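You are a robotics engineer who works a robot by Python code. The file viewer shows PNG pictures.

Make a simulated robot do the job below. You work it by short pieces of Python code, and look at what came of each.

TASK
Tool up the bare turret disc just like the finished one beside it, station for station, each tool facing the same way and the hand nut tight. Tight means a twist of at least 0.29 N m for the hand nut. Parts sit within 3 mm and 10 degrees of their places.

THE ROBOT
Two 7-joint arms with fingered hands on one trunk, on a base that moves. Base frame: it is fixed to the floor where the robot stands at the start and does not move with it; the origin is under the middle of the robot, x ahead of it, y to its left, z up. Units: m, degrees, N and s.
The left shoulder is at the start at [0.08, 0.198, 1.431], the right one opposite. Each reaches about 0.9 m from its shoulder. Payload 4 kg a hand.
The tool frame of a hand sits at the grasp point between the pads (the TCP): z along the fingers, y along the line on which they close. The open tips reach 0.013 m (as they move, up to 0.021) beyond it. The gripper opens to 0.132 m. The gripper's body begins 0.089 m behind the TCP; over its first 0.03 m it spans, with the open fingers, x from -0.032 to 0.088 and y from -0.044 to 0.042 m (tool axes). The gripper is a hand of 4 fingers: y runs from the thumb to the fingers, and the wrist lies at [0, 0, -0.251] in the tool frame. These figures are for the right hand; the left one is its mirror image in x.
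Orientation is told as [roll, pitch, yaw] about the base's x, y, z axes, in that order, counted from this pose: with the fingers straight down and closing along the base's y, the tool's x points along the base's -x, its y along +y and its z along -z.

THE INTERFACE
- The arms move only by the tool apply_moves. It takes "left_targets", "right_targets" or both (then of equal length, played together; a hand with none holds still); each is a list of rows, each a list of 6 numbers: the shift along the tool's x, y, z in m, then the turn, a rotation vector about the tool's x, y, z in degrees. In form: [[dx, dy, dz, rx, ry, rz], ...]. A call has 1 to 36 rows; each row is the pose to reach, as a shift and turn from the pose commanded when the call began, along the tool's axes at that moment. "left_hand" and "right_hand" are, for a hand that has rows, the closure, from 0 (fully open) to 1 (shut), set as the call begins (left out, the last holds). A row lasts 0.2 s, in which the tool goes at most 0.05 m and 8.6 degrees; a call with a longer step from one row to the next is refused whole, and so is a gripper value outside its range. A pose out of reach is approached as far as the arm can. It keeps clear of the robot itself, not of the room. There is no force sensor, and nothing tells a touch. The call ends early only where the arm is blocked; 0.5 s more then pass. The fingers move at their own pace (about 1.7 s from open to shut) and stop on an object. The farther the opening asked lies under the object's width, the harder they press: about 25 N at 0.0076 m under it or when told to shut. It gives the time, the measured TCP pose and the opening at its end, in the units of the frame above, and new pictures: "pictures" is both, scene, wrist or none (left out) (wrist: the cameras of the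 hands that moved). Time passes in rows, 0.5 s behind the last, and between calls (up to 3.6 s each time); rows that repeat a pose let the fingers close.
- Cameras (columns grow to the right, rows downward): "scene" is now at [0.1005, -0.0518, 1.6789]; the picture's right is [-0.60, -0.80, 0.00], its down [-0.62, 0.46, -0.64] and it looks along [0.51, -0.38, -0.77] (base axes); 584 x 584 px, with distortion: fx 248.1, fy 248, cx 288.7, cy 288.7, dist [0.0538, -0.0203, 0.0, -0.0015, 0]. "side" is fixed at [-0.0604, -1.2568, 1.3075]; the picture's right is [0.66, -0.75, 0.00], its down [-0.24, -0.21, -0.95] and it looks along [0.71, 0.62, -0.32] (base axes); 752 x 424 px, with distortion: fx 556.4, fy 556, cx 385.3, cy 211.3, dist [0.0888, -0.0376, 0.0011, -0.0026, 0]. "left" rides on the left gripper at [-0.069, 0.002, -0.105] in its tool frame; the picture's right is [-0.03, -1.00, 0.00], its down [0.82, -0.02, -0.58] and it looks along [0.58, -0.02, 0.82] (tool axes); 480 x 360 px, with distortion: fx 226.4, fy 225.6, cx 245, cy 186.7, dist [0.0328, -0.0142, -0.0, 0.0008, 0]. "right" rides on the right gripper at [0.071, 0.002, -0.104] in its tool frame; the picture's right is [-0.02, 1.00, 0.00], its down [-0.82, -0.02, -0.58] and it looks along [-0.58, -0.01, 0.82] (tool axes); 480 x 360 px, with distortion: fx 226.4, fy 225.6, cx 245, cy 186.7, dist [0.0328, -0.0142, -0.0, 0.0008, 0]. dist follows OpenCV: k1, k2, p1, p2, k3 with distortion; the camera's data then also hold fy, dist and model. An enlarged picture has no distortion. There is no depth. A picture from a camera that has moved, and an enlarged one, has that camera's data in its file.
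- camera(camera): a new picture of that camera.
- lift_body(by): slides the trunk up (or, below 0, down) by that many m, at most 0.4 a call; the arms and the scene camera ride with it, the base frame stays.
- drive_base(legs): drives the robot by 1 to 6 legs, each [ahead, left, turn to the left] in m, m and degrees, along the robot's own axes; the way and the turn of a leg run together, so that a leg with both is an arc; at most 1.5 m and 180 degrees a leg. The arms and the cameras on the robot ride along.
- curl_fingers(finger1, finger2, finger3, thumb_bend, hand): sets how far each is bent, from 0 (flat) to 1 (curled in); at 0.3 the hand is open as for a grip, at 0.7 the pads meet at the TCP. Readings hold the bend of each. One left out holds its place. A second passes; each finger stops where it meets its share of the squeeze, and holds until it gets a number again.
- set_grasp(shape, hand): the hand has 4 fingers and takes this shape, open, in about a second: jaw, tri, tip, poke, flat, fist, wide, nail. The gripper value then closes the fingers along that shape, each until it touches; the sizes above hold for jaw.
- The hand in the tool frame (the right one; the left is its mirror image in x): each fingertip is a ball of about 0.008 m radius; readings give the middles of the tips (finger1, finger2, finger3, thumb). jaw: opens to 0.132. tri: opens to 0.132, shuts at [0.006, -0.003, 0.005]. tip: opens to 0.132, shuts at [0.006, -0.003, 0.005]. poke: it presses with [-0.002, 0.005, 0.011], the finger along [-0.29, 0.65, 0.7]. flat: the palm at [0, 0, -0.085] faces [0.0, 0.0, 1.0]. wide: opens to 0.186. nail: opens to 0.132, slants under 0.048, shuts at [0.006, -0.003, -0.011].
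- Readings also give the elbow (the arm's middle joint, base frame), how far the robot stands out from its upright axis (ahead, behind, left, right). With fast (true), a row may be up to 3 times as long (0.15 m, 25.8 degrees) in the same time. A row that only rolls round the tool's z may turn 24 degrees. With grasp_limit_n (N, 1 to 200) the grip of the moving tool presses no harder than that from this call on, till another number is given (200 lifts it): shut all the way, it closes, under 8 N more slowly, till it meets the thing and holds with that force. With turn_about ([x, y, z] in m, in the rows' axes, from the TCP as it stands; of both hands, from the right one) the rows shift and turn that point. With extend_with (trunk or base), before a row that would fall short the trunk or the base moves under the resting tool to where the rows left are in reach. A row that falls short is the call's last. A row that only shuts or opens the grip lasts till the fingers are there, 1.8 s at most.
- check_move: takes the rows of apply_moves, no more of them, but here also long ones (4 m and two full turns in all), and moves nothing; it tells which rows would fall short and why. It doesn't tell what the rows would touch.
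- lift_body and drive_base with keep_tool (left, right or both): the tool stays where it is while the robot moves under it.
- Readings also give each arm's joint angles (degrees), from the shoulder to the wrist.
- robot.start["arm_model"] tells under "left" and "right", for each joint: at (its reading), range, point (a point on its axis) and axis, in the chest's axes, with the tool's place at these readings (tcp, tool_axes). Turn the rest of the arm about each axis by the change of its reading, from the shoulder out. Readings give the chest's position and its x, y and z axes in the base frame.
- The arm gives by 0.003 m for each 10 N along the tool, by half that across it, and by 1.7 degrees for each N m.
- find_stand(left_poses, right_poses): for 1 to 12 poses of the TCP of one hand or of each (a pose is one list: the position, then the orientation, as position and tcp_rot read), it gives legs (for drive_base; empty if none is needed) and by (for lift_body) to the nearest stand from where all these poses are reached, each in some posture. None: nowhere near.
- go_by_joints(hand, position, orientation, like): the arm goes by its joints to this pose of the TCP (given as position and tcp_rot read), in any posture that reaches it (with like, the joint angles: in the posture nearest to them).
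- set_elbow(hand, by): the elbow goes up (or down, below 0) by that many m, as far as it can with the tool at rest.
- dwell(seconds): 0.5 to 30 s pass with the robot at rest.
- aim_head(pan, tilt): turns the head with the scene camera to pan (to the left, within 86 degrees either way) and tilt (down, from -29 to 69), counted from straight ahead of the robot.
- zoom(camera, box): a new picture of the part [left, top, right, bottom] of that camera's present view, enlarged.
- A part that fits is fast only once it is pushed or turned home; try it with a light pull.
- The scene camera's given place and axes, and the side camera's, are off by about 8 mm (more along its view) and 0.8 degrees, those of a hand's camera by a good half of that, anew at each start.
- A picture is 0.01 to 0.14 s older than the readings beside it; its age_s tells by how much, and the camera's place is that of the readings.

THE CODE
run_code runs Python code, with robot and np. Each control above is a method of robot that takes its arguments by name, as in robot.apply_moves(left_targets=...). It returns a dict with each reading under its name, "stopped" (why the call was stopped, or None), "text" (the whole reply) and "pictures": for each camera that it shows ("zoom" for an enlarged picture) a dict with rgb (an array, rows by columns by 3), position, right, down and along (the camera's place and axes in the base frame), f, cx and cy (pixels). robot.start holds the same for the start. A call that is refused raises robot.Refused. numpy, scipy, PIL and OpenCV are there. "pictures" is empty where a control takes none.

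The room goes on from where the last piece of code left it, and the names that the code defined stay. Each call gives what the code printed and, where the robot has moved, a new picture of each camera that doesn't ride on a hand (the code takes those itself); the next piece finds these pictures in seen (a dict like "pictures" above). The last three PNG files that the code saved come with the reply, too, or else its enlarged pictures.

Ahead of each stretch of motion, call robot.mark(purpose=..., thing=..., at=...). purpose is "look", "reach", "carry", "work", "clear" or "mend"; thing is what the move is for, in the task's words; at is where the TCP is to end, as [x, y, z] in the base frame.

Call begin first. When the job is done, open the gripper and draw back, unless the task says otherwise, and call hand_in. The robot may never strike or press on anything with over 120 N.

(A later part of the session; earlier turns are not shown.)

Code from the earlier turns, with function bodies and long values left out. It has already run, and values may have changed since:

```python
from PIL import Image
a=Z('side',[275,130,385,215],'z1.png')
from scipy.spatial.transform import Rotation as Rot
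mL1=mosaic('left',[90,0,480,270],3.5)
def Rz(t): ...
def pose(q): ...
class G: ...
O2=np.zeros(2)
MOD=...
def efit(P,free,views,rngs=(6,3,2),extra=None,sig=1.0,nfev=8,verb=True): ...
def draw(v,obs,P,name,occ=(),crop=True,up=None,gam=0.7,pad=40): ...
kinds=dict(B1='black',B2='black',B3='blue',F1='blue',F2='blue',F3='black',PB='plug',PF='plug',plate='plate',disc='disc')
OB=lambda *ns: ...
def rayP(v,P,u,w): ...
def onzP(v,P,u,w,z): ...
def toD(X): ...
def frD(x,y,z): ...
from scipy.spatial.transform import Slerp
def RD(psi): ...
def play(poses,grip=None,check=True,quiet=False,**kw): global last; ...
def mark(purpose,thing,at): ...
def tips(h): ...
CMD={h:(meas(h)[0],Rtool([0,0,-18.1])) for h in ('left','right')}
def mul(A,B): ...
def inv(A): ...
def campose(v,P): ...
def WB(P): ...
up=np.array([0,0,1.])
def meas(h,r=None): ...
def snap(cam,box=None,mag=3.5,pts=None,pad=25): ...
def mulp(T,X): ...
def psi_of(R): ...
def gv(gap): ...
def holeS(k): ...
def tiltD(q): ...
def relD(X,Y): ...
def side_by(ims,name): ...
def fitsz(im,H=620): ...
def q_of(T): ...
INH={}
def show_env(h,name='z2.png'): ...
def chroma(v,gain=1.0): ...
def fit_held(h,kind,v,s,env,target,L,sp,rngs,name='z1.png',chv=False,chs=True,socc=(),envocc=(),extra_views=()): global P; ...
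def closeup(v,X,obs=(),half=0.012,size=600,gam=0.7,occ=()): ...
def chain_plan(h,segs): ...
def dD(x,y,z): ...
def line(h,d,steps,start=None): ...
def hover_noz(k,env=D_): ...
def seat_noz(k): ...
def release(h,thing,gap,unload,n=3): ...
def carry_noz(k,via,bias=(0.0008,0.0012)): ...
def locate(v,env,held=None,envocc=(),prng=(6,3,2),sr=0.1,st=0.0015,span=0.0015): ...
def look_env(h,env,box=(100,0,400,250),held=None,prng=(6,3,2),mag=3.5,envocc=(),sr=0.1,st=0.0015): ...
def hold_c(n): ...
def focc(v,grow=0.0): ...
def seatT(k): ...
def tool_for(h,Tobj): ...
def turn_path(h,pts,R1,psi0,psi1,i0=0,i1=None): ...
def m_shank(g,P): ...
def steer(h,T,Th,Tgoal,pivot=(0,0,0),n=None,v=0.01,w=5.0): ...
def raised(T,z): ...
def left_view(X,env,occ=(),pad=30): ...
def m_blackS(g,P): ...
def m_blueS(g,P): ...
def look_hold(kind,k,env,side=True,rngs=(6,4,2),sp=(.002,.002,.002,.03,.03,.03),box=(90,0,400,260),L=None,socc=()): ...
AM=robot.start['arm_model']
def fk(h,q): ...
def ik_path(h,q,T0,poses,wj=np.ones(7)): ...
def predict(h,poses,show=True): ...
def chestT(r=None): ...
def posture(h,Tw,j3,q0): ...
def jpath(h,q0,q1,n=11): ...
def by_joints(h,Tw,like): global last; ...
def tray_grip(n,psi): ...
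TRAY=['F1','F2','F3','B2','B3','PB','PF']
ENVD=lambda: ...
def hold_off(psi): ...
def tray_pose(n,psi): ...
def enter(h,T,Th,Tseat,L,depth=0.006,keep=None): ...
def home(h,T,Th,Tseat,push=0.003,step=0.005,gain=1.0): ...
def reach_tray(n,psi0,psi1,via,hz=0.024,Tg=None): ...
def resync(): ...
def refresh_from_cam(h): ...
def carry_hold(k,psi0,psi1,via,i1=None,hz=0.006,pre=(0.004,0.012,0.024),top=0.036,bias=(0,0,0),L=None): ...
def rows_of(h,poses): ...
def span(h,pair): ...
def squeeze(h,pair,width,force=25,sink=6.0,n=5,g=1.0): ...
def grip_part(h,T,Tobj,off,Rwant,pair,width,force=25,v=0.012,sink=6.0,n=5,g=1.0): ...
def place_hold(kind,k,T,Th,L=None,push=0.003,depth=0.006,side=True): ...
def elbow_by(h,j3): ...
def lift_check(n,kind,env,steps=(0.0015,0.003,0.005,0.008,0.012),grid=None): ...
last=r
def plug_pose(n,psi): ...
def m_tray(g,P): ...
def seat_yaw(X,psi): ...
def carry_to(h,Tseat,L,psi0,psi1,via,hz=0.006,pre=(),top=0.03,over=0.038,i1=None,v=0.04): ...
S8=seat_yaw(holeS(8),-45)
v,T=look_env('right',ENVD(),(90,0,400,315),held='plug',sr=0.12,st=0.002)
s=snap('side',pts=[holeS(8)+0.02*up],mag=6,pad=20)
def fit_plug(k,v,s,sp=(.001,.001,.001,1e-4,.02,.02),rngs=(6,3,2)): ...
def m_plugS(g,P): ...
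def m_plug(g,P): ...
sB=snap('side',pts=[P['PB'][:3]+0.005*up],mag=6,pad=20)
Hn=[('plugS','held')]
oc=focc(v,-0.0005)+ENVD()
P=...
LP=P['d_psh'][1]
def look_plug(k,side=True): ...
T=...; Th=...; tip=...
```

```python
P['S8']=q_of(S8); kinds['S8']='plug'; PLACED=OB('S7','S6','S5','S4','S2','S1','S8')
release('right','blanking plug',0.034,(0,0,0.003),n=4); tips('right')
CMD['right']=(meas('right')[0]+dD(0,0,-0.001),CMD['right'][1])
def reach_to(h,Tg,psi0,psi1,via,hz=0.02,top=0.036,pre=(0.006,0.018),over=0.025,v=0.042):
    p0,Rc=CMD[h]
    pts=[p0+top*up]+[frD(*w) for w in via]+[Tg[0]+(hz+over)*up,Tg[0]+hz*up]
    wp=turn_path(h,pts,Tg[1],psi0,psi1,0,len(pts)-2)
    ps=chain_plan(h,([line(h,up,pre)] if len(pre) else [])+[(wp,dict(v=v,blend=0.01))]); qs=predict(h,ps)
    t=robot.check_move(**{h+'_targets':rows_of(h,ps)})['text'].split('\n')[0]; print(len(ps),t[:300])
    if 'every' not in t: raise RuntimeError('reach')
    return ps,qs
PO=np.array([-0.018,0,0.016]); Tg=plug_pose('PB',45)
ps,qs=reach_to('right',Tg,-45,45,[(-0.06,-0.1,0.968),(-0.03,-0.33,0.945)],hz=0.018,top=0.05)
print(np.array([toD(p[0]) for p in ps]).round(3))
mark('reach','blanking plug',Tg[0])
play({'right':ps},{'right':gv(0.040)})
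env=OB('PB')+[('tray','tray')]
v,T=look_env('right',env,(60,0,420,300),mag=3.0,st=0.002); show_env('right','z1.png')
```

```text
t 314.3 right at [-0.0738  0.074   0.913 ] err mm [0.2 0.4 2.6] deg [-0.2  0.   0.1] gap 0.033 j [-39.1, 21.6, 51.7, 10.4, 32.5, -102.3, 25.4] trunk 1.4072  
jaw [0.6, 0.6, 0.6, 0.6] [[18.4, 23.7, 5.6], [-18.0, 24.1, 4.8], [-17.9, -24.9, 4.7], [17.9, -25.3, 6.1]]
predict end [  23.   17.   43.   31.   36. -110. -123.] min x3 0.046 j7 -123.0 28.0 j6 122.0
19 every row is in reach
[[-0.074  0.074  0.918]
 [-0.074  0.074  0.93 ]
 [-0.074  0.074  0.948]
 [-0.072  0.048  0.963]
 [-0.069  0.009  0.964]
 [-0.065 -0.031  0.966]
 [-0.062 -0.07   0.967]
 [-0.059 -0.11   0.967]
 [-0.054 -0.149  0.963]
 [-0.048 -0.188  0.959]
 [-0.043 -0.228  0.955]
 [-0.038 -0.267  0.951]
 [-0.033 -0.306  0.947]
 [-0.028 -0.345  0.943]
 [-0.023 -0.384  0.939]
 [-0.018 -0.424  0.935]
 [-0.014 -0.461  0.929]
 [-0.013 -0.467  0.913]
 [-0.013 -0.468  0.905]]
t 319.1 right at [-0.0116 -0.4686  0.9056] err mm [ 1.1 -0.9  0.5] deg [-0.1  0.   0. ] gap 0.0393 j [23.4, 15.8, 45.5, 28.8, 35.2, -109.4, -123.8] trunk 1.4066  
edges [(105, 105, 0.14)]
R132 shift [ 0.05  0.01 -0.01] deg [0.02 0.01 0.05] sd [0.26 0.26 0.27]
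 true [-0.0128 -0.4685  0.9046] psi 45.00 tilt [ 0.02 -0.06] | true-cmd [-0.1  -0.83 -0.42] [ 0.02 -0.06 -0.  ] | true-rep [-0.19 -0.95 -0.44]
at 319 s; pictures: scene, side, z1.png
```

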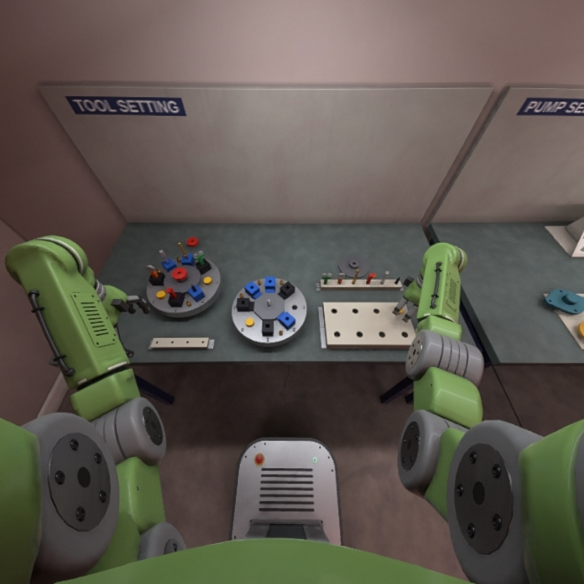

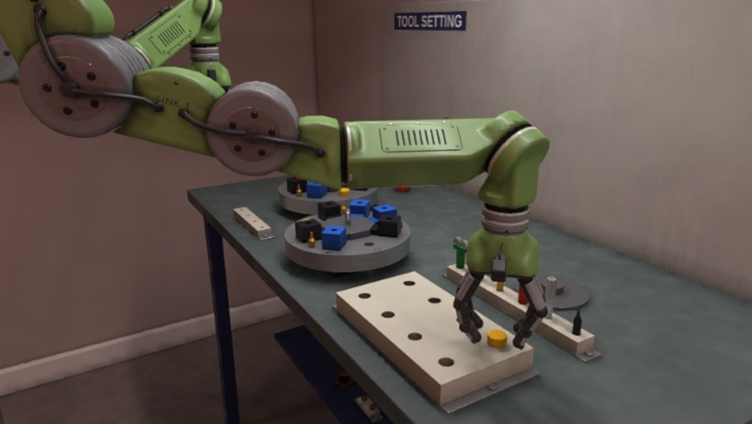

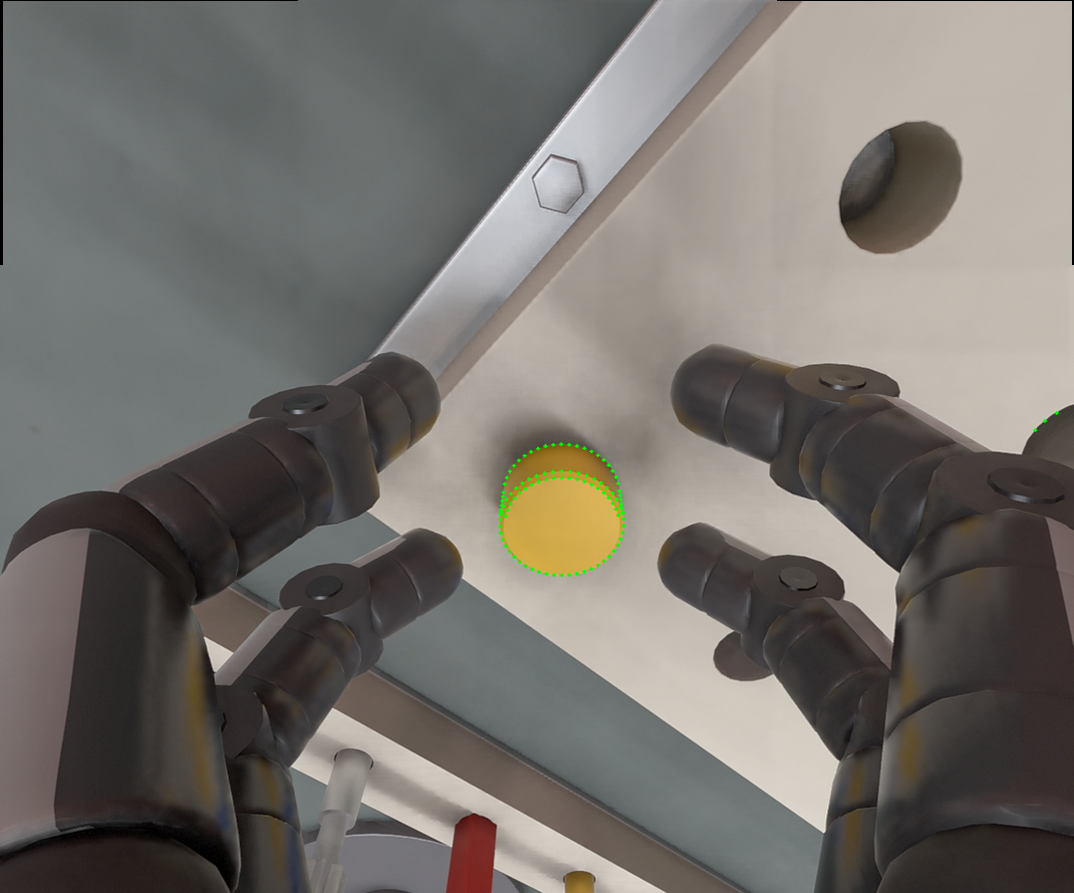

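```python
Tp=seat_yaw(P['PB'][:3],45)
grip_part('right',T,Tp,PO,RD(45),'far',28,force=12,v=0.009,sink=2.5,n=4)
S3=seat_yaw(holeS(3),90)
assert 21<span('right','far')<27
ps,Tt=carry_to('right',S3,LP,45,90,[(-0.008,-0.33,0.945),(-0.002,-0.19,0.96)],pre=(0.0015,0.004,0.008,0.014,0.022),top=0.034,over=0.028,hz=0.007)
print(np.array([toD(p[0]) for p in ps]).round(3))
mark('carry','blanking plug',Tt[0])
play({'right':ps}); tips('right'); TRAY.remove('PB')
T,Th,tip=look_plug(3)
```

```text
t 320.1 right at [-0.0117 -0.4665  0.8868] err mm [ 0.8  0.3 -0.7] deg [-0.  0.  0.] gap 0.0393 j [23.2, 17.1, 42.2, 28.3, 33.6, -106.0, -125.3] trunk 1.4066  
t 322.5 right at [-0.0117 -0.4667  0.8871] err mm [1.  0.9 0. ] deg [-0.1  0.   0. ] gap 0.0032 j [23.2, 17.0, 42.3, 28.3, 33.6, -106.0, -125.3] trunk 1.4066  
jaw [0.7, 0.63, 0.64, 0.7] [[18.4, 6.6, 4.5], [-17.6, 18.9, 5.0], [-18.0, -19.1, 4.2], [18.4, -2.0, 5.2]]
span 22.0 of 28.0
predict end [ -18.   13.   48.   31.   36. -111. -126.] min x3 0.082 j7 -126.0 -119.0 j6 123.0
18 every row is in reach
[[-0.013 -0.468  0.889]
 [-0.013 -0.468  0.891]
 [-0.013 -0.468  0.895]
 [-0.013 -0.468  0.901]
 [-0.013 -0.468  0.909]
 [-0.012 -0.462  0.921]
 [-0.011 -0.428  0.928]
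 [-0.01  -0.392  0.934]
 [-0.009 -0.357  0.94 ]
 [-0.008 -0.321  0.946]
 [-0.006 -0.285  0.95 ]
 [-0.005 -0.249  0.954]
 [-0.003 -0.213  0.958]
 [-0.002 -0.177  0.96 ]
 [-0.001 -0.141  0.961]
 [-0.    -0.109  0.958]
 [-0.    -0.106  0.941]
 [ 0.    -0.106  0.934]]
t 327.3 right at [-0.0009 -0.1044  0.9336] err mm [-0.9  1.6 -0.1] deg [-0.2 -0.1  0.3] gap 0.0032 j [-18.3, 11.0, 53.4, 30.2, 38.5, -115.9, -123.9] trunk 1.4068  
jaw [0.7, 0.63, 0.64, 0.7] [[18.4, 6.6, 4.5], [-17.6, 18.9, 5.0], [-18.0, -19.1, 4.2], [18.4, -2.0, 5.2]]
edges [(256, 263, 0.33)]
R133 shift [-0.12 -0.11 -0.06] deg [-0.06 -0.09  0.04] sd [0.23 0.17 0.11]
 true [-0.0007 -0.1042  0.9336] psi 90.39 tilt [-0.2  -0.16] | true-cmd [-0.69  1.77 -0.08] [-0.2  -0.15  0.39] | true-rep [-0.68 -0.46 -0.28]
edges [(87, 91, 0.16), (38, 57, 0.85)]
held: yaw 90.39 tilt [ 0.38 -0.26] base-target [-0.88 -0.04 23.25] tip-target [-0.81  0.06  8.26] sd [0.06 0.09 0.13] [0.01 0.17 0.23]
in tool [-16.24   0.12  14.6 ] moved [ 1.76  0.12 -1.4 ]
at 327 s; pictures: scene, side, z1.png
```

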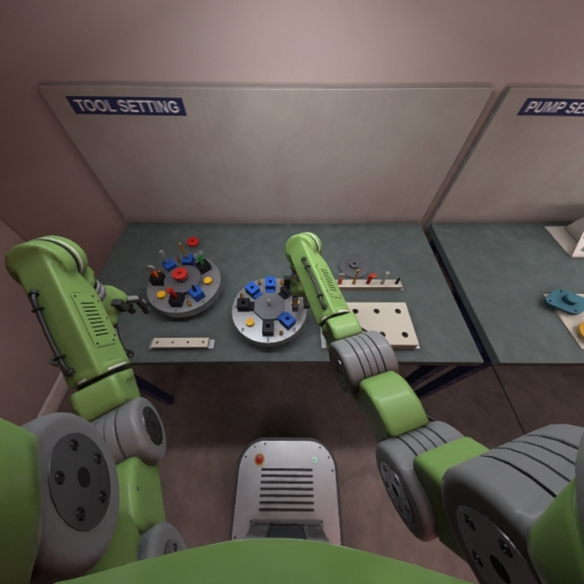

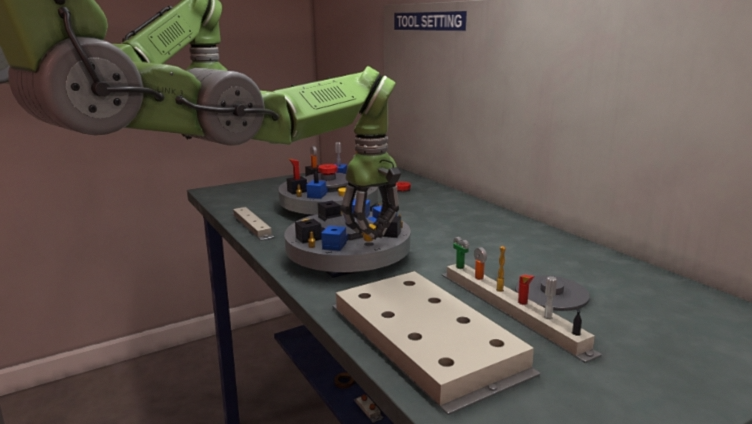

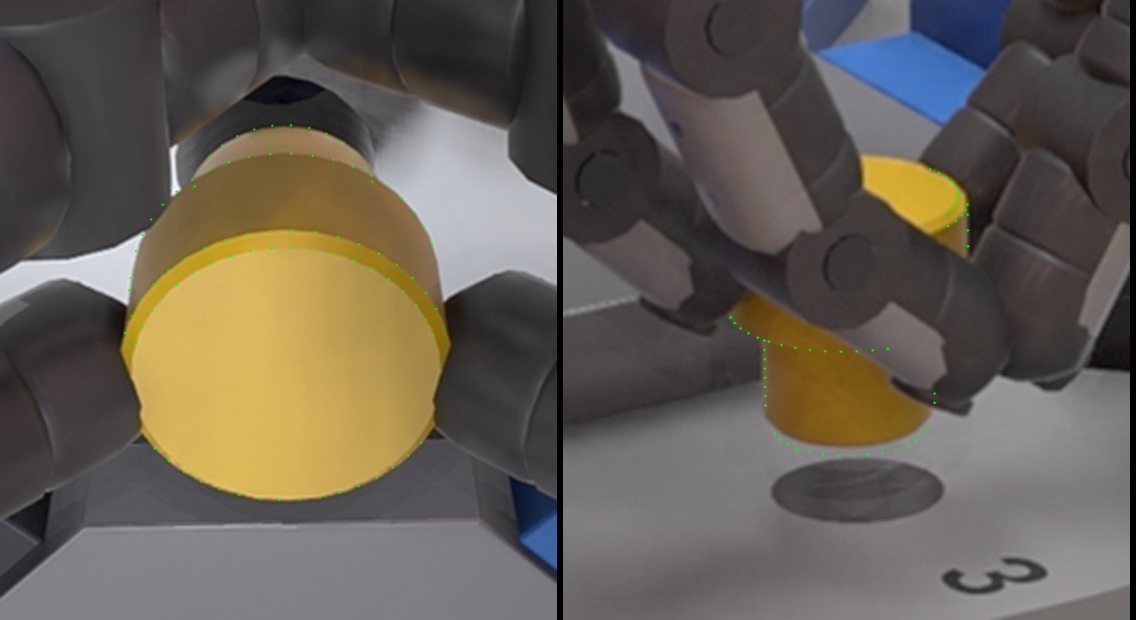

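```python
S3=seat_yaw(holeS(3),90.3)
enter('right',T,Th,S3,LP,depth=0.006)
T,Th,tip=look_plug(3,side=False)
if (tip-holeS(3))[2]<-0.003:
    home('right',T,Th,S3,push=0.0025,step=0.004); tips('right')
    T,Th,tip=look_plug(3,side=True)
```

```text
t 329.2 right at [ 0.0014 -0.104   0.9201] err mm [0.5 1.8 0.6] deg [0.1 0.2 0. ] gap 0.0032 j [-18.1, 12.8, 50.3, 29.4, 37.2, -113.5, -125.2] trunk 1.4068  
edges [(187, 197, 0.34)]
R135 shift [-0.07  0.41  0.21] deg [ 0.22 -0.03 -0.08] sd [0.23 0.17 0.13]
 true [ 0.0009 -0.1048  0.9193] psi 90.11 tilt [-0.33  0.28] | true-cmd [-0.05  1.1  -0.21] [0.04 0.02 0.2 ] | true-rep [ 0.12 -0.75 -1.42]
edges [(74, 74, 0.11)]
held: yaw 90.11 tilt [1.35 0.27] base-target [ 0.36 -0.33  8.86] tip-target [ 0.29  0.03 -6.13] sd [0.09 0.18 0.24] [0.01 0.25 0.31]
in tool [-16.52   0.41  14.68] moved [-0.29  0.29  0.08]
t 330.2 right at [ 0.0004 -0.1033  0.9109] err mm [-0.2  2.2  2.8] deg [ 0.1 -0.   0.2] gap 0.0033 j [-18.1, 13.4, 48.5, 29.3, 36.2, -111.4, -126.2] trunk 1.4064  
jaw [0.7, 0.63, 0.64, 0.7] [[18.4, 6.6, 4.5], [-17.6, 18.9, 5.0], [-17.6, -18.0, 5.2], [18.4, -2.0, 5.2]]
edges [(109, 118, 0.26)]
R136 shift [-0.09  0.19  0.19] deg [ 0.13 -0.05  0.04] sd [0.24 0.2  0.21]
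 true [ 0.0004 -0.1042  0.9101] psi 90.03 tilt [-0.3   0.16] | true-cmd [-0.13  1.29  1.91] [ 0.07 -0.1   0.12] | true-rep [ 0.57 -1.73 -0.38]
edges [(77, 77, 0.19), (26, 32, 1.08)]
held: yaw 90.03 tilt [-0.23 -0.13] base-target [-0.03 -0.22  0.49] tip-target [  0.01  -0.28 -14.5 ] sd [0.08 0.1  0.12] [0.01 0.24 0.3 ]
in tool [-16.1    0.41  13.82] moved [ 0.42 -0.   -0.86]
at 330 s; pictures: scene, side, z1.png
```

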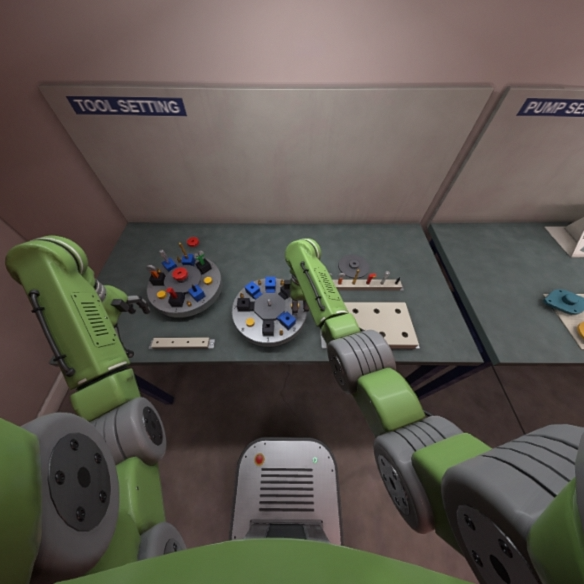

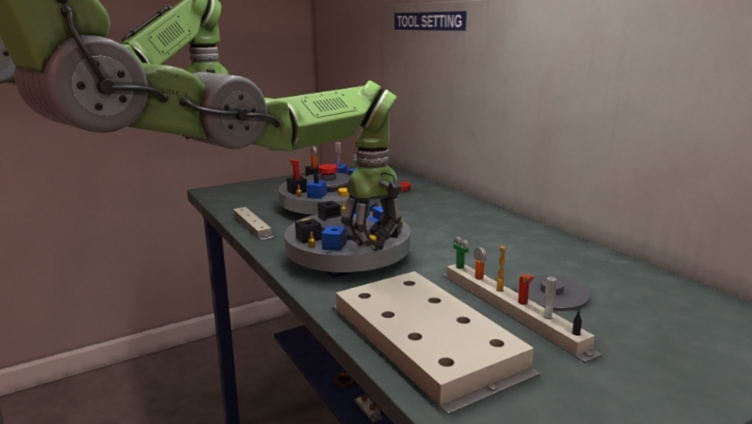

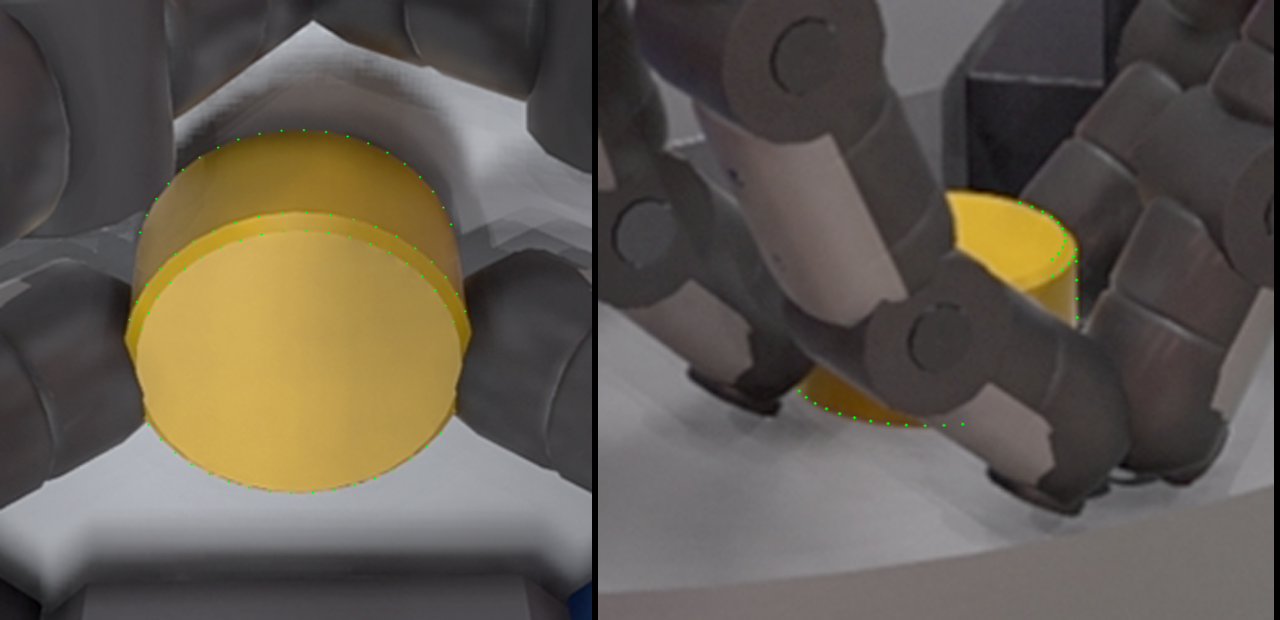

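```python
P['S3']=q_of(S3); kinds['S3']='plug'; PLACED=OB('S7','S6','S5','S4','S2','S1','S8','S3')
release('right','blanking plug',0.034,(0,0,0.002),n=4); tips('right')
CMD['right']=(meas('right')[0]+dD(0,0,-0.0008),CMD['right'][1])
sc=snap('scene',[0,170,584,584],2.2); sc['T0']=campose(sc,P)
Image.fromarray(((sc['rgb']/255.)**0.6*255).astype(np.uint8)).save('z1.png'); print(sc['rgb'].shape)
s=snap('side',[0,100,330,424],3); Image.fromarray(((s['rgb']/255.)**0.6*255).astype(np.uint8)).save('z2.png'); print(s['rgb'].shape)
print(last['stands out'])
```

```text
t 331.5 right at [ 0.0009 -0.1047  0.9111] err mm [0.3 0.8 1. ] deg [0.  0.1 0.2] gap 0.0355 j [-18.1, 13.4, 48.6, 29.3, 36.3, -111.7, -126.1] trunk 1.4057  
jaw [0.6, 0.59, 0.59, 0.6] [[18.2, 25.7, 5.1], [-17.7, 27.2, 5.0], [-17.9, -27.4, 4.3], [18.8, -25.1, 5.3]]
(928, 1308, 3)
(961, 977, 3)
[0.63, 0.275, 0.483, 0.282]
at 331 s; pictures: scene, side, z1.png, z2.png
```

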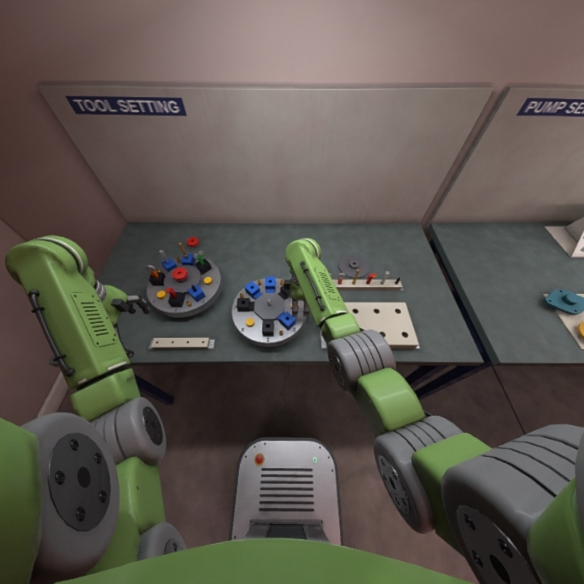

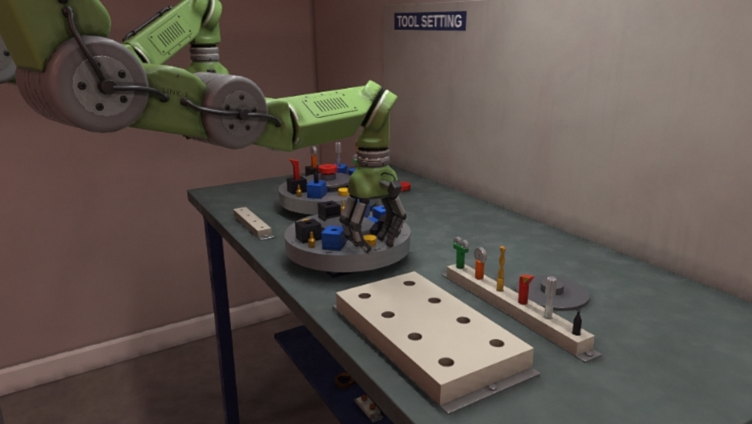

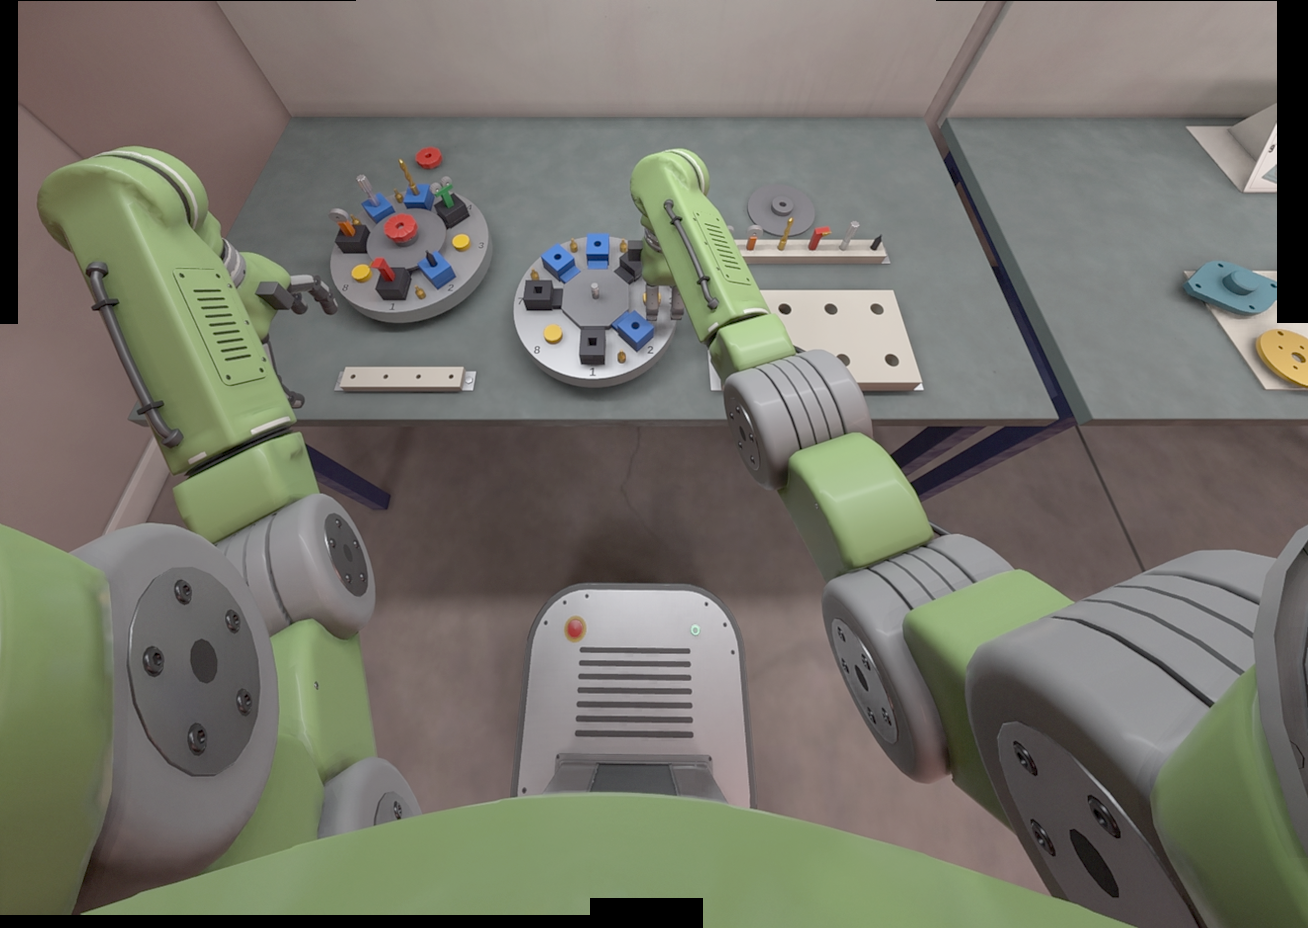

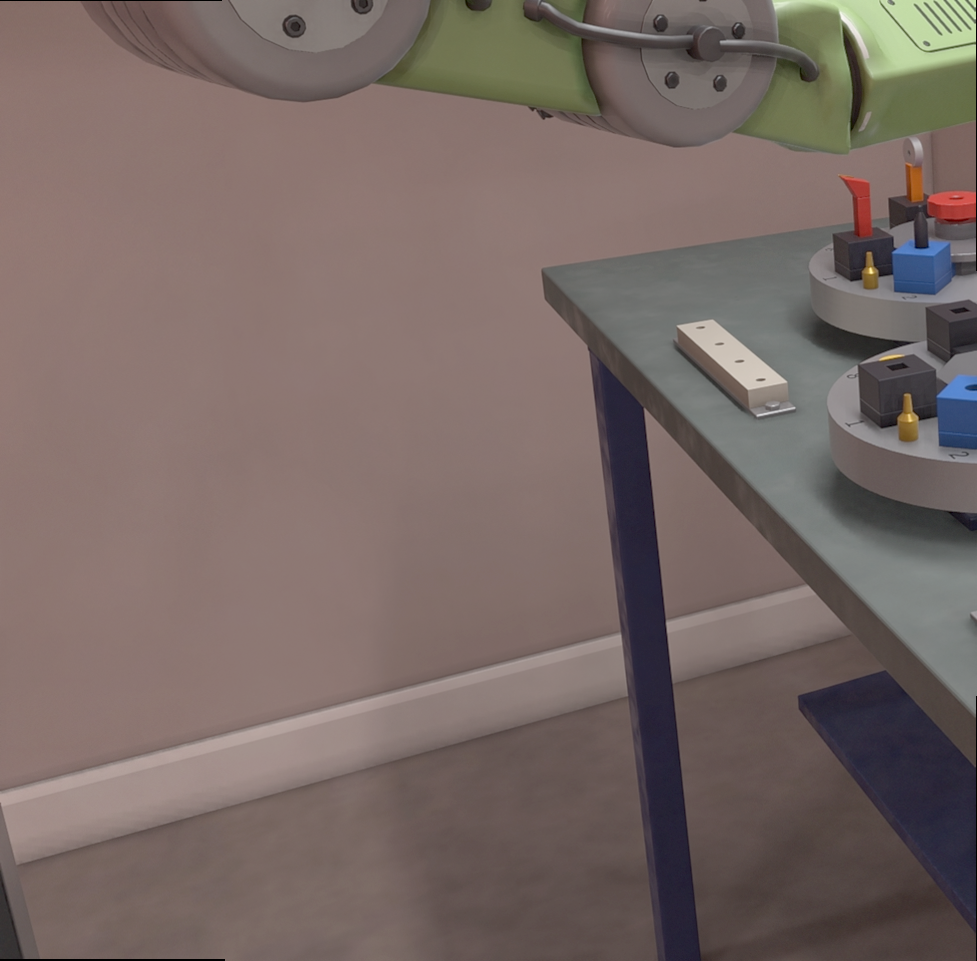

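```python
c0=toD(chestT()[0]); print('chest',c0)
for nm,u in dict(basefront=(635,585),baseL=(513,760),baseR=(752,760),colfootL=(557,755),colfootR=(712,757),colL=(595,764),colR=(670,765)).items():
    print(nm,[ (toD(onzP(sc,P,*u,z))-c0)[:2].round(3).tolist() for z in (0.2,0.3,0.4)])
for nm,u in dict(back=(600,117),backL=(291,117),front=(500,418),frontL=(130,418),nut=(429,157),plate=(782,207)).items(): print(nm,toD(onzP(sc,P,*u,0.8357)))
o,d=rayP(s,P,0,795)[:2]; 
for y in (-0.06,-0.14,-0.2): 
    oo=toD(o); dd=Rz(P['disc'][3]).T@d; t=(y-oo[1])/dd[1]; print('side col edge',(oo+t*dd).round(3))
o,d=rayP(s,P,38,955)[:2]; 
for y in (-0.06,-0.14,-0.2,0.02): 
    oo=toD(o); dd=Rz(P['disc'][3]).T@d; t=(y-oo[1])/dd[1]; print('side col edge',(oo+t*dd).round(3))
for z in (0.15,0.2,0.25): print('shelf',z,toD(onzP(s,P,799,697,z)))
print('leg',toD(onzP(sc,P,388,508,0)))
```

```text
chest [-0.5606 -0.0591  1.403 ]
basefront [[0.225, -0.002], [0.217, -0.002], [0.21, -0.002]]
baseL [[-0.071, 0.237], [-0.058, 0.22], [-0.045, 0.203]]
baseR [[-0.072, -0.232], [-0.059, -0.217], [-0.046, -0.201]]
colfootL [[-0.064, 0.151], [-0.051, 0.14], [-0.039, 0.13]]
colfootR [[-0.067, -0.154], [-0.055, -0.144], [-0.042, -0.133]]
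colL [[-0.077, 0.076], [-0.064, 0.07], [-0.05, 0.065]]
colR [[-0.079, -0.071], [-0.065, -0.066], [-0.052, -0.062]]
back [0.5069 0.0162 0.8357]
backL [0.5054 0.6961 0.8357]
front [-0.1681  0.1404  0.8357]
frontL [-0.1676  0.6928  0.8357]
nut [0.382  0.366  0.8357]
plate [ 0.2468 -0.3462  0.8357]
side col edge [-0.609 -0.06   0.819]
side col edge [-0.599 -0.14   0.862]
side col edge [-0.591 -0.2    0.894]
side col edge [-0.61  -0.06   0.722]
side col edge [-0.6   -0.14   0.774]
side col edge [-0.592 -0.2    0.812]
side col edge [-0.62   0.02   0.671]
shelf 0.15 [0.1288 0.8973 0.15  ]
shelf 0.2 [0.1017 0.8167 0.2   ]
shelf 0.25 [0.0747 0.736  0.25  ]
leg [-0.1347  0.6256  0.    ]
at 331 s; pictures: none, as the robot has not moved
```

```python
def crop(v,X,half,size=450,gam=0.7): return closeup(v,np.array(X),half=half,size=size,gam=gam)
sn=snap('scene',pts=[P['p_nut']],mag=6,pad=14); sn['T0']=campose(sn,P)
sf=snap('scene',pts=[P['p_fnut']],mag=6,pad=14); sf['T0']=campose(sf,P)
spl=snap('side',pts=[P['plate'][:3]],mag=6,pad=45)
ims=[crop(sn,P['p_nut'],0.04),crop(sf,P['p_fnut'],0.04),crop(mL1,P['p_fnut'],0.04)]
side_by(ims,'z1.png')
ims=[crop(a,P['p_fnut']-[0,0,0.01],0.045),crop(a,P['p_nut'],0.045),crop(spl,P['plate'][:3],0.075)]
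side_by(ims,'z2.png')
```

```text
at 331 s; pictures: z1.png, z2.png
```

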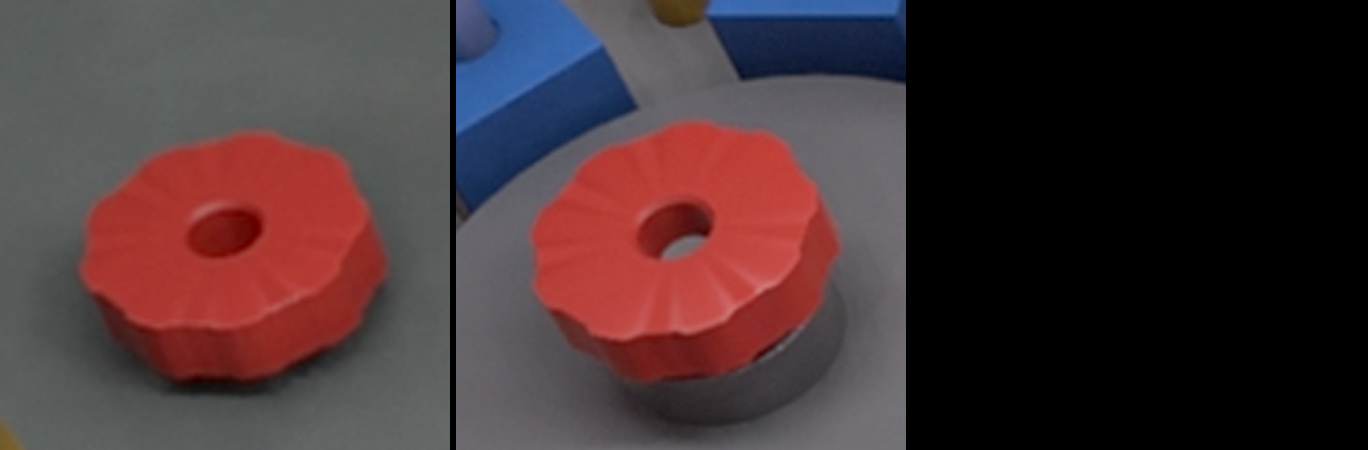

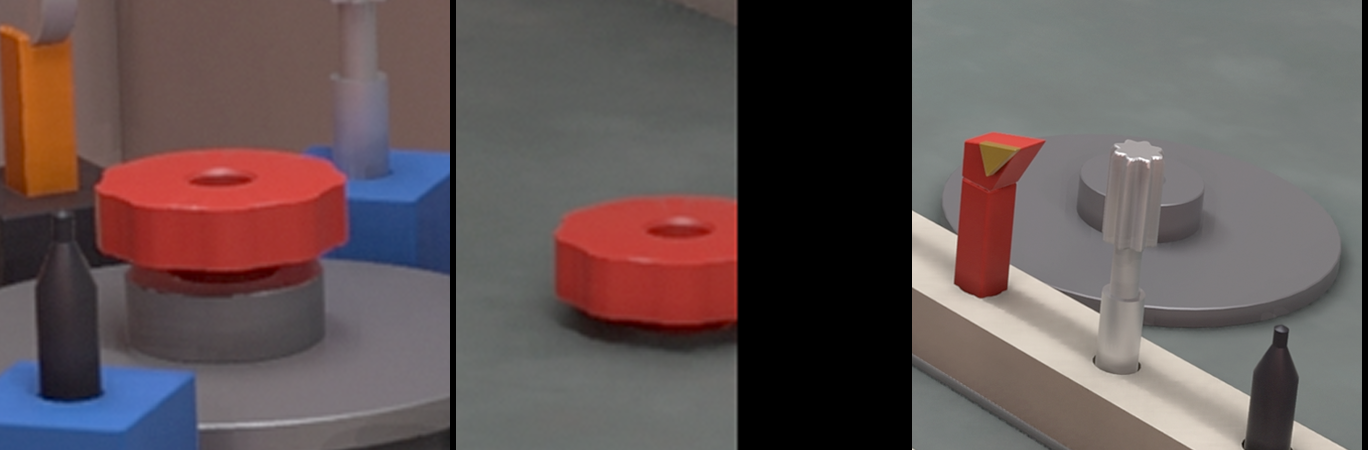

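```python
def baseT(r=None):
    r=r or last; x,y,t=r['robot x, y, heading']; return mul(WB(P),(np.array([x,y,0.]),Rz(np.radians(t))))
def standT(x,y,th): return (frD(x,y,0),Rz(P['disc'][3]+np.radians(th)))
B0=baseT(); print(toD(B0[0]),np.degrees(np.arctan2(B0[1][1,0],B0[1][0,0])-P['disc'][3]))
B0=(np.r_[B0[0][:2],0],Rz(np.arctan2(B0[1][1,0],B0[1][0,0])))
SF=standT(-0.275,0.04,-12); SW=standT(-0.49,-0.085,0)
def asnow(S,T): return mul(B0,mul(inv(S),T))
def seq(h,Ts,n=8):
    out=[]; prev=CMD[h]
    for Tn in Ts:
        sl=Slerp([0,1],Rot.from_matrix([prev[1],Tn[1]])); out+=[(prev[0]+f*(Tn[0]-prev[0]),sl(f).as_matrix()) for f in np.linspace(0,1,n+1)[1:]]; prev=Tn
    qs=ik_path(h,last[h+'_joint angles'],CMD[h],out)
    for i in range(len(Ts)):
        q=qs[n*i+n-1]; print(h,i,q.round(0),'x3 %.3f'%min(fk(h,qq)[1][2][0] for qq in qs[n*i:n*i+n]))
    return out
CMD['left']=meas('left')
for psn in (78,140):
  Ts=[asnow(SF,(frD(0.368,0.36,1.03),RD(psn))),asnow(SF,(frD(0.368,0.36,0.853),RD(psn))),asnow(SF,(frD(0.368,0.36,1.04),RD(psn)))]+[asnow(SW,(frD(0,0,z),RD(p))) for z,p in ((1.0,200),(0.96,260),(0.955,160),(0.955,60),(0.955,-40),(0.955,60),(0.955,160),(0.955,260))]
  o=seq('left',Ts); print(robot.check_move(left_targets=rows_of('left',o[1:16:2]))['text'][:300])
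Ts=[asnow(SF,(frD(0.237,-0.341,0.99),RD(78))),asnow(SF,(frD(0.237,-0.341,0.857),RD(78))),asnow(SF,(frD(0.237,-0.341,0.99),RD(78))),asnow(SW,(frD(0,0,0.99),RD(90))),asnow(SW,(frD(0,0,0.93),RD(90)))]
o=seq('right',Ts); print(robot.check_move(right_targets=rows_of('right',o[1::2]))['text'][:300])
```

```text
[-0.565  -0.0633 -0.0027] -0.47907441913667786
left 0 [ 27.  23.  46.  39. 127. 138. -80.] x3 0.014
left 1 [ 27.  32.  15.  36. 149. 101. -58.] x3 0.136
left 2 [ 27.  23.  47.  39. 126. 140. -81.] x3 0.136
left 3 [-16.   1.  39.  80.  87. 182.  33.] x3 0.073
left 4 [-16.   4.  29.  83.  66. 205.  72.] x3 0.084
left 5 [-16.  14.   8.  96.  72. 198. -22.] x3 0.091
left 6 [ -16.   21.   -6.  103.   75.  195. -119.] x3 0.118
left 7 [ -16.   23.  -11.  106.   76.  194. -218.] x3 0.135
left 8 [ -16.   21.   -6.  104.   75.  195. -119.] x3 0.134
left 9 [-16.  14.   7.  97.  72. 198. -22.] x3 0.117
left 10 [-16.   5.  25.  85.  65. 206.  71.] x3 0.092
every row is in reach
left fingertips at the last pose, as now bent (base frame): [[0.767, -0.093, 0.855], [0.755, -0.127, 0.855], [0.864, -0.162, 0.854], [0.877, -0.127, 0.855]]
left 0 [ 27.  29.  28.  56. 119. 149. -26.] x3 0.015
left 1 [ 27.  38.   1.  48. 147. 104.   2.] x3 0.151
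left 2 [ 27.  29.  29.  56. 117. 152. -28.] x3 0.150
left 3 [-16.   0.  41.  78.  81. 188.  28.] x3 0.076
left 4 [-16.   0.  36.  78.  62. 209.  68.] x3 0.078
left 5 [-16.  10.  16.  91.  69. 202. -25.] x3 0.081
left 6 [ -16.   18.   -1.  101.   74.  196. -119.] x3 0.108
left 7 [ -16.   22.   -9.  105.   76.  194. -218.] x3 0.129
left 8 [ -16.   18.   -1.  101.   74.  196. -119.] x3 0.128
left 9 [-16.  10.  15.  92.  69. 201. -24.] x3 0.106
left 10 [-16.   1.  33.  79.  62. 210.  68.] x3 0.081
every row is in reach
left fingertips at the last pose, as now bent (base frame): [[0.762, -0.154, 0.855], [0.786, -0.181, 0.855], [0.869, -0.101, 0.854], [0.844, -0.074, 0.855]]
right 0 [   8.   10.   60.   33.   46. -128. -143.] x3 0.096
right 1 [   8.   16.   37.   32.   32. -103. -156.] x3 0.105
right 2 [   8.   10.   60.   33.   46. -128. -143.] x3 0.105
right 3 [ -34.    5.   68.   27.   44. -125. -102.] x3 0.067
right 4 [ -34.    6.   59.   29.   38. -115. -108.] x3 0.090
every row is in reach
right fingertips at the last pose, as now bent (base frame): [[0.606, -0.459, 0.928], [0.615, -0.424, 0.928], [0.667, -0.441, 0.928], [0.654, -0.475, 0.928]]
at 331 s; pictures: scene, side
```

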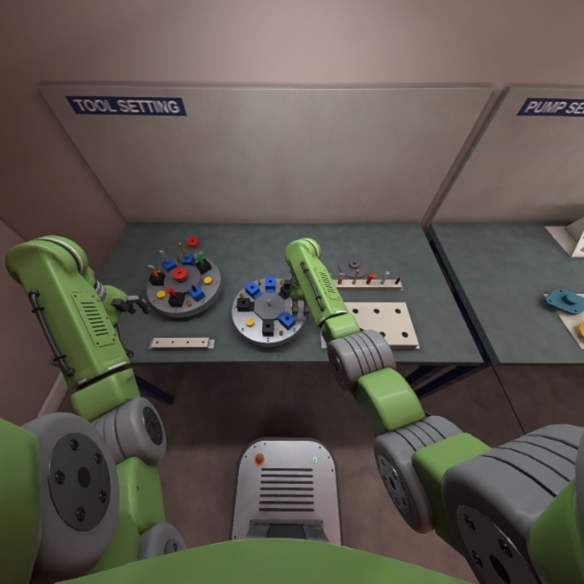

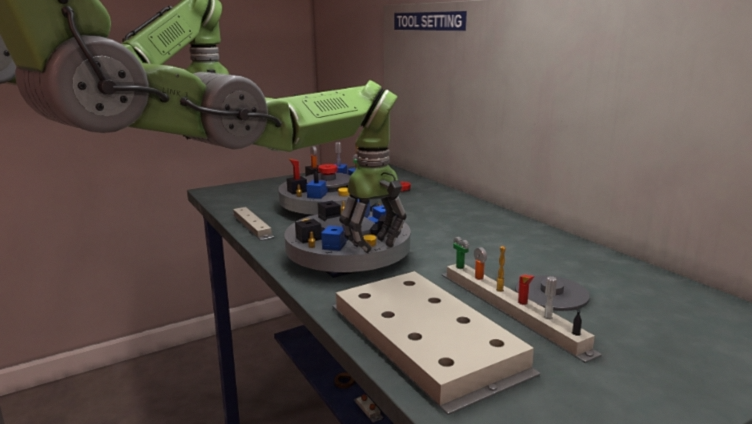

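```python
print(AM['left']['range'],AM['left']['at'])
for S,nm,X in ((SW,'SW',(0,0,0.955)),(standT(-0.54,-0.085,0),'SW2',(0,0,0.955)),(SF,'SF',(0.368,0.36,0.853)),(SF,'SF',(0.368,0.36,1.04))):
    Tw=asnow(S,(frD(*X),RD(160))); print(nm,X)
    for q0 in ([-16,0,60,50,125,150,0],[-16,0,60,30,40,120,0]):
        q=np.array(q0,float)
        for j3 in (90,80,70,60,50,40,25,10):
            q2,e=posture('left',Tw,j3,q)
            if e<1e-3: q=q2; print('   ',q.round(0),'x3 %.3f'%fk('left',q)[1][2][0])
        print()
```

```text
[[-107.0, 107.0], [-66.0, 124.0], [-26.0, 95.0], [2.0, 147.0], [-164.0, 164.0], [-164.0, 164.0], [-172.0, 172.0]] [-23.48, 56.91, 0.47, 51.86, 125.64, 140.51, -120.86]
SW (0, 0, 0.955)
    [-16. -18.  90.  22. 142. 114.  48.] x3 0.027
    [-16. -17.  80.  35. 138. 122.  44.] x3 0.031
    [-16. -14.  70.  46. 134. 128.  40.] x3 0.039
    [-16. -10.  60.  56. 130. 135.  36.] x3 0.049
    [-16.  -6.  50.  65. 125. 141.  32.] x3 0.060
    [-16.  -1.  40.  73. 121. 146.  27.] x3 0.073
    [-16.   6.  25.  84. 114. 154.  21.] x3 0.093
    [-16.  13.  10.  94. 109. 161.  15.] x3 0.114

    [-16. -18.  90.  22.  38. 246. -56.] x3 0.027
    [-16. -17.  80.  35.  42. 238. -52.] x3 0.031
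    [-16. -14.  70.  46.  46. 232. -48.] x3 0.039
    [-16. -10.  60.  56.  50. 225. -44.] x3 0.049
    [-16.  -6.  50.  65.  54. 219. -40.] x3 0.060
    [-16.  -1.  40.  73.  59. 214. -35.] x3 0.073
    [-16.   6.  25.  84.  65. 206. -29.] x3 0.093
    [-16.  13.  10.  94.  71. 199. -23.] x3 0.114

SW2 (0, 0, 0.955)
    [-14.   3.  90. -10. 149. 100.  54.] x3 0.086
    [-14.  -1.  80.  13. 144. 111.  48.] x3 0.073
    [-14.  -1.  70.  28. 139. 119.  44.] x3 0.074
    [-14.   1.  60.  40. 135. 126.  40.] x3 0.080
    [-14.   4.  50.  50. 132. 132.  36.] x3 0.089
    [-14.   8.  40.  60. 128. 137.  33.] x3 0.099
    [-14.  14.  25.  72. 123. 144.  28.] x3 0.117
    [-14.  21.  10.  82. 119. 149.  24.] x3 0.136

    [-14.   3.  90. -10.  31. 260. -65.] x3 0.086
    [-14.  -1.  80.  13.  36. 249. -60.] x3 0.073
    [-14.  -1.  70.  28.  40. 241. -55.] x3 0.074
    [-14.   1.  60.  40.  44. 234. -51.] x3 0.080
    [-14.   4.  50.  50.  48. 228. -48.] x3 0.089
    [-14.   8.  40.  60.  52. 223. -44.] x3 0.099
    [-14.  14.  25.  72.  57. 216. -39.] x3 0.117
    [-14.  21.  10.  82.  60. 211. -35.] x3 0.136

SF (0.368, 0.36, 0.853)
    [ 27.  31.  25.  24. 151.  96.  26.] x3 0.154
    [ 27.  35.  10.  40. 148. 102.  23.] x3 0.162

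    [ 27.  31.  25.  24. 151.  96.  26.] x3 0.154
    [ 27.  35.  10.  40. 148. 102.  23.] x3 0.162

SF (0.368, 0.36, 1.04)
    [ 27.  23.  70.   3. 140. 119.  15.] x3 0.136
    [ 27.  22.  60.  21. 133. 129.   9.] x3 0.133
    [ 27.  23.  50.  34. 128. 137.   3.] x3 0.136
    [ 27.  26.  40.  45. 123. 144.  -2.] x3 0.143
    [ 27.  31.  25.  59. 115. 153. -10.] x3 0.155
    [ 27.  38.  10.  70. 108. 161. -16.] x3 0.169

    [ 27.  23.  70.   3.  40. 241. -85.] x3 0.136
    [ 27.  22.  60.  21.  46. 231. -78.] x3 0.133
    [ 27.  23.  50.  34.  52. 223. -73.] x3 0.136
    [ 27.  26.  40.  45.  57. 216. -68.] x3 0.143
    [ 27.  31.  25.  59.  65. 207. -60.] x3 0.155
    [ 27.  38.  10.  70.  71. 199. -53.] x3 0.169
at 331 s; pictures: none, as the robot has not moved
```

```python
Tpl=(frD(0.237,-0.341,0.985),RD(78)); Tpre=asnow(SF,Tpl); print(toD(Tpre[0]),psi_of(Tpre[1]))
p0,R0=CMD['right']
ps=chain_plan('right',[line('right',up,(0.006,0.018)),([(p0+0.05*up,R0),(frD(0.003,-0.17,0.978),R0),Tpre],dict(v=0.042,blend=0.012))]); predict('right',ps)
mark('reach','clamp plate',frD(0.237,-0.341,0.857))
play({'right':ps},{'right':gv(0.046)},grasp_limit_n=25)
def leg_between(B,S):
    """one arc leg of the holonomic base from pose B to pose S"""
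    d=B[1].T@(S[0]-B[0]); th=np.arctan2((B[1].T@S[1])[1,0],(B[1].T@S[1])[0,0])
    if abs(th)>1e-6:
        A=np.array([[np.sin(th),-(1-np.cos(th))],[1-np.cos(th),np.sin(th)]])/th; v=np.linalg.solve(A,d[:2])
    else: v=d[:2]
    return [float(v[0]),float(v[1]),float(np.degrees(th))],d[:2]
print(leg_between(B0,SF))
```

```text
[ 0.0128 -0.3344  0.985 ] 89.52092558086332
predict end [   8.   10.   59.   33.   46. -127. -143.] min x3 0.094 j7 -143.0 -123.0 j6 127.0
t 334.8 right at [ 0.0132 -0.3332  0.987 ] err mm [0.4 1.2 2. ] deg [-0.1 -0.   0. ] gap 0.0463 j [8.2, 9.1, 60.1, 32.8, 45.3, -127.2, -143.1] trunk 1.4066  
([0.27751557232921564, 0.13445518679476448, -11.520925580863327], array([0.2891, 0.1057]))
at 335 s; pictures: scene, side
```

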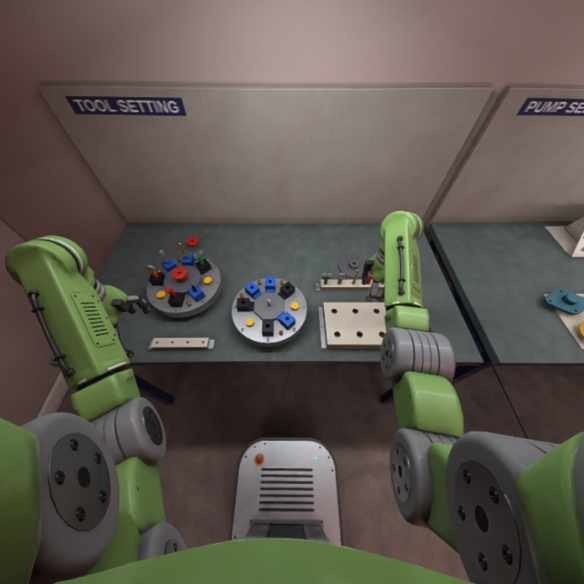

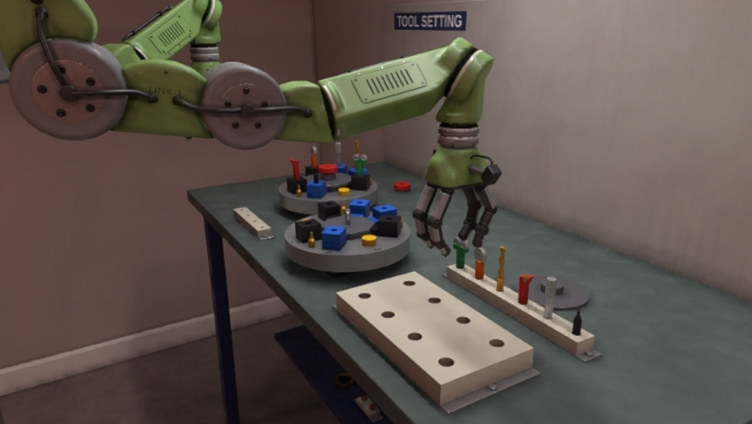

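```python
RK2=snap('right',[0,60,480,315],3.2); locate(RK2,[('tray','tray')]+ENVD(),st=0.002)
RKs=snap('side',[435,225,605,345],6)
draw(RK2,RK2['env'],P,'z1.png',occ=focc(RK2),crop=False); Image.fromarray(((RKs['rgb']/255.)**0.7*255).astype(np.uint8)).save('z2.png')
lg,_=leg_between(B0,SF)
r=robot.drive_base(legs=[lg]); last=r; print(r['stopped'],r['robot x, y, heading'],r['time'])
B1=baseT(); print(toD(B1[0]),np.degrees(np.arctan2(B1[1][1,0],B1[1][0,0])-P['disc'][3]))
for h in ('left','right'): CMD[h]=meas(h); print(h,toD(CMD[h][0]),psi_of(CMD[h][1]))
```

```text
edges [(416, 434, 0.29)]
R143 shift [-0.15 -0.   -0.17] deg [ 0.02 -0.06 -0.05] sd [0.29 0.36 0.23]
 true [ 0.0131 -0.3353  0.9859] psi 89.65 tilt [-0.02 -0.14] | true-cmd [ 0.3  -0.91  0.92] [-0.02 -0.14  0.13] | true-rep [ 0.25 -1.19 -1.09]
None [0.4515, -0.366, -29.8] 337.6
[-0.2762  0.0411 -0.003 ] -12.279072157477055
left [0.1887 0.3395 1.0736] 78.52116165181472
right [ 0.237  -0.3424  0.9849] 78.22069691864974
at 338 s; pictures: scene, side, z1.png, z2.png
```

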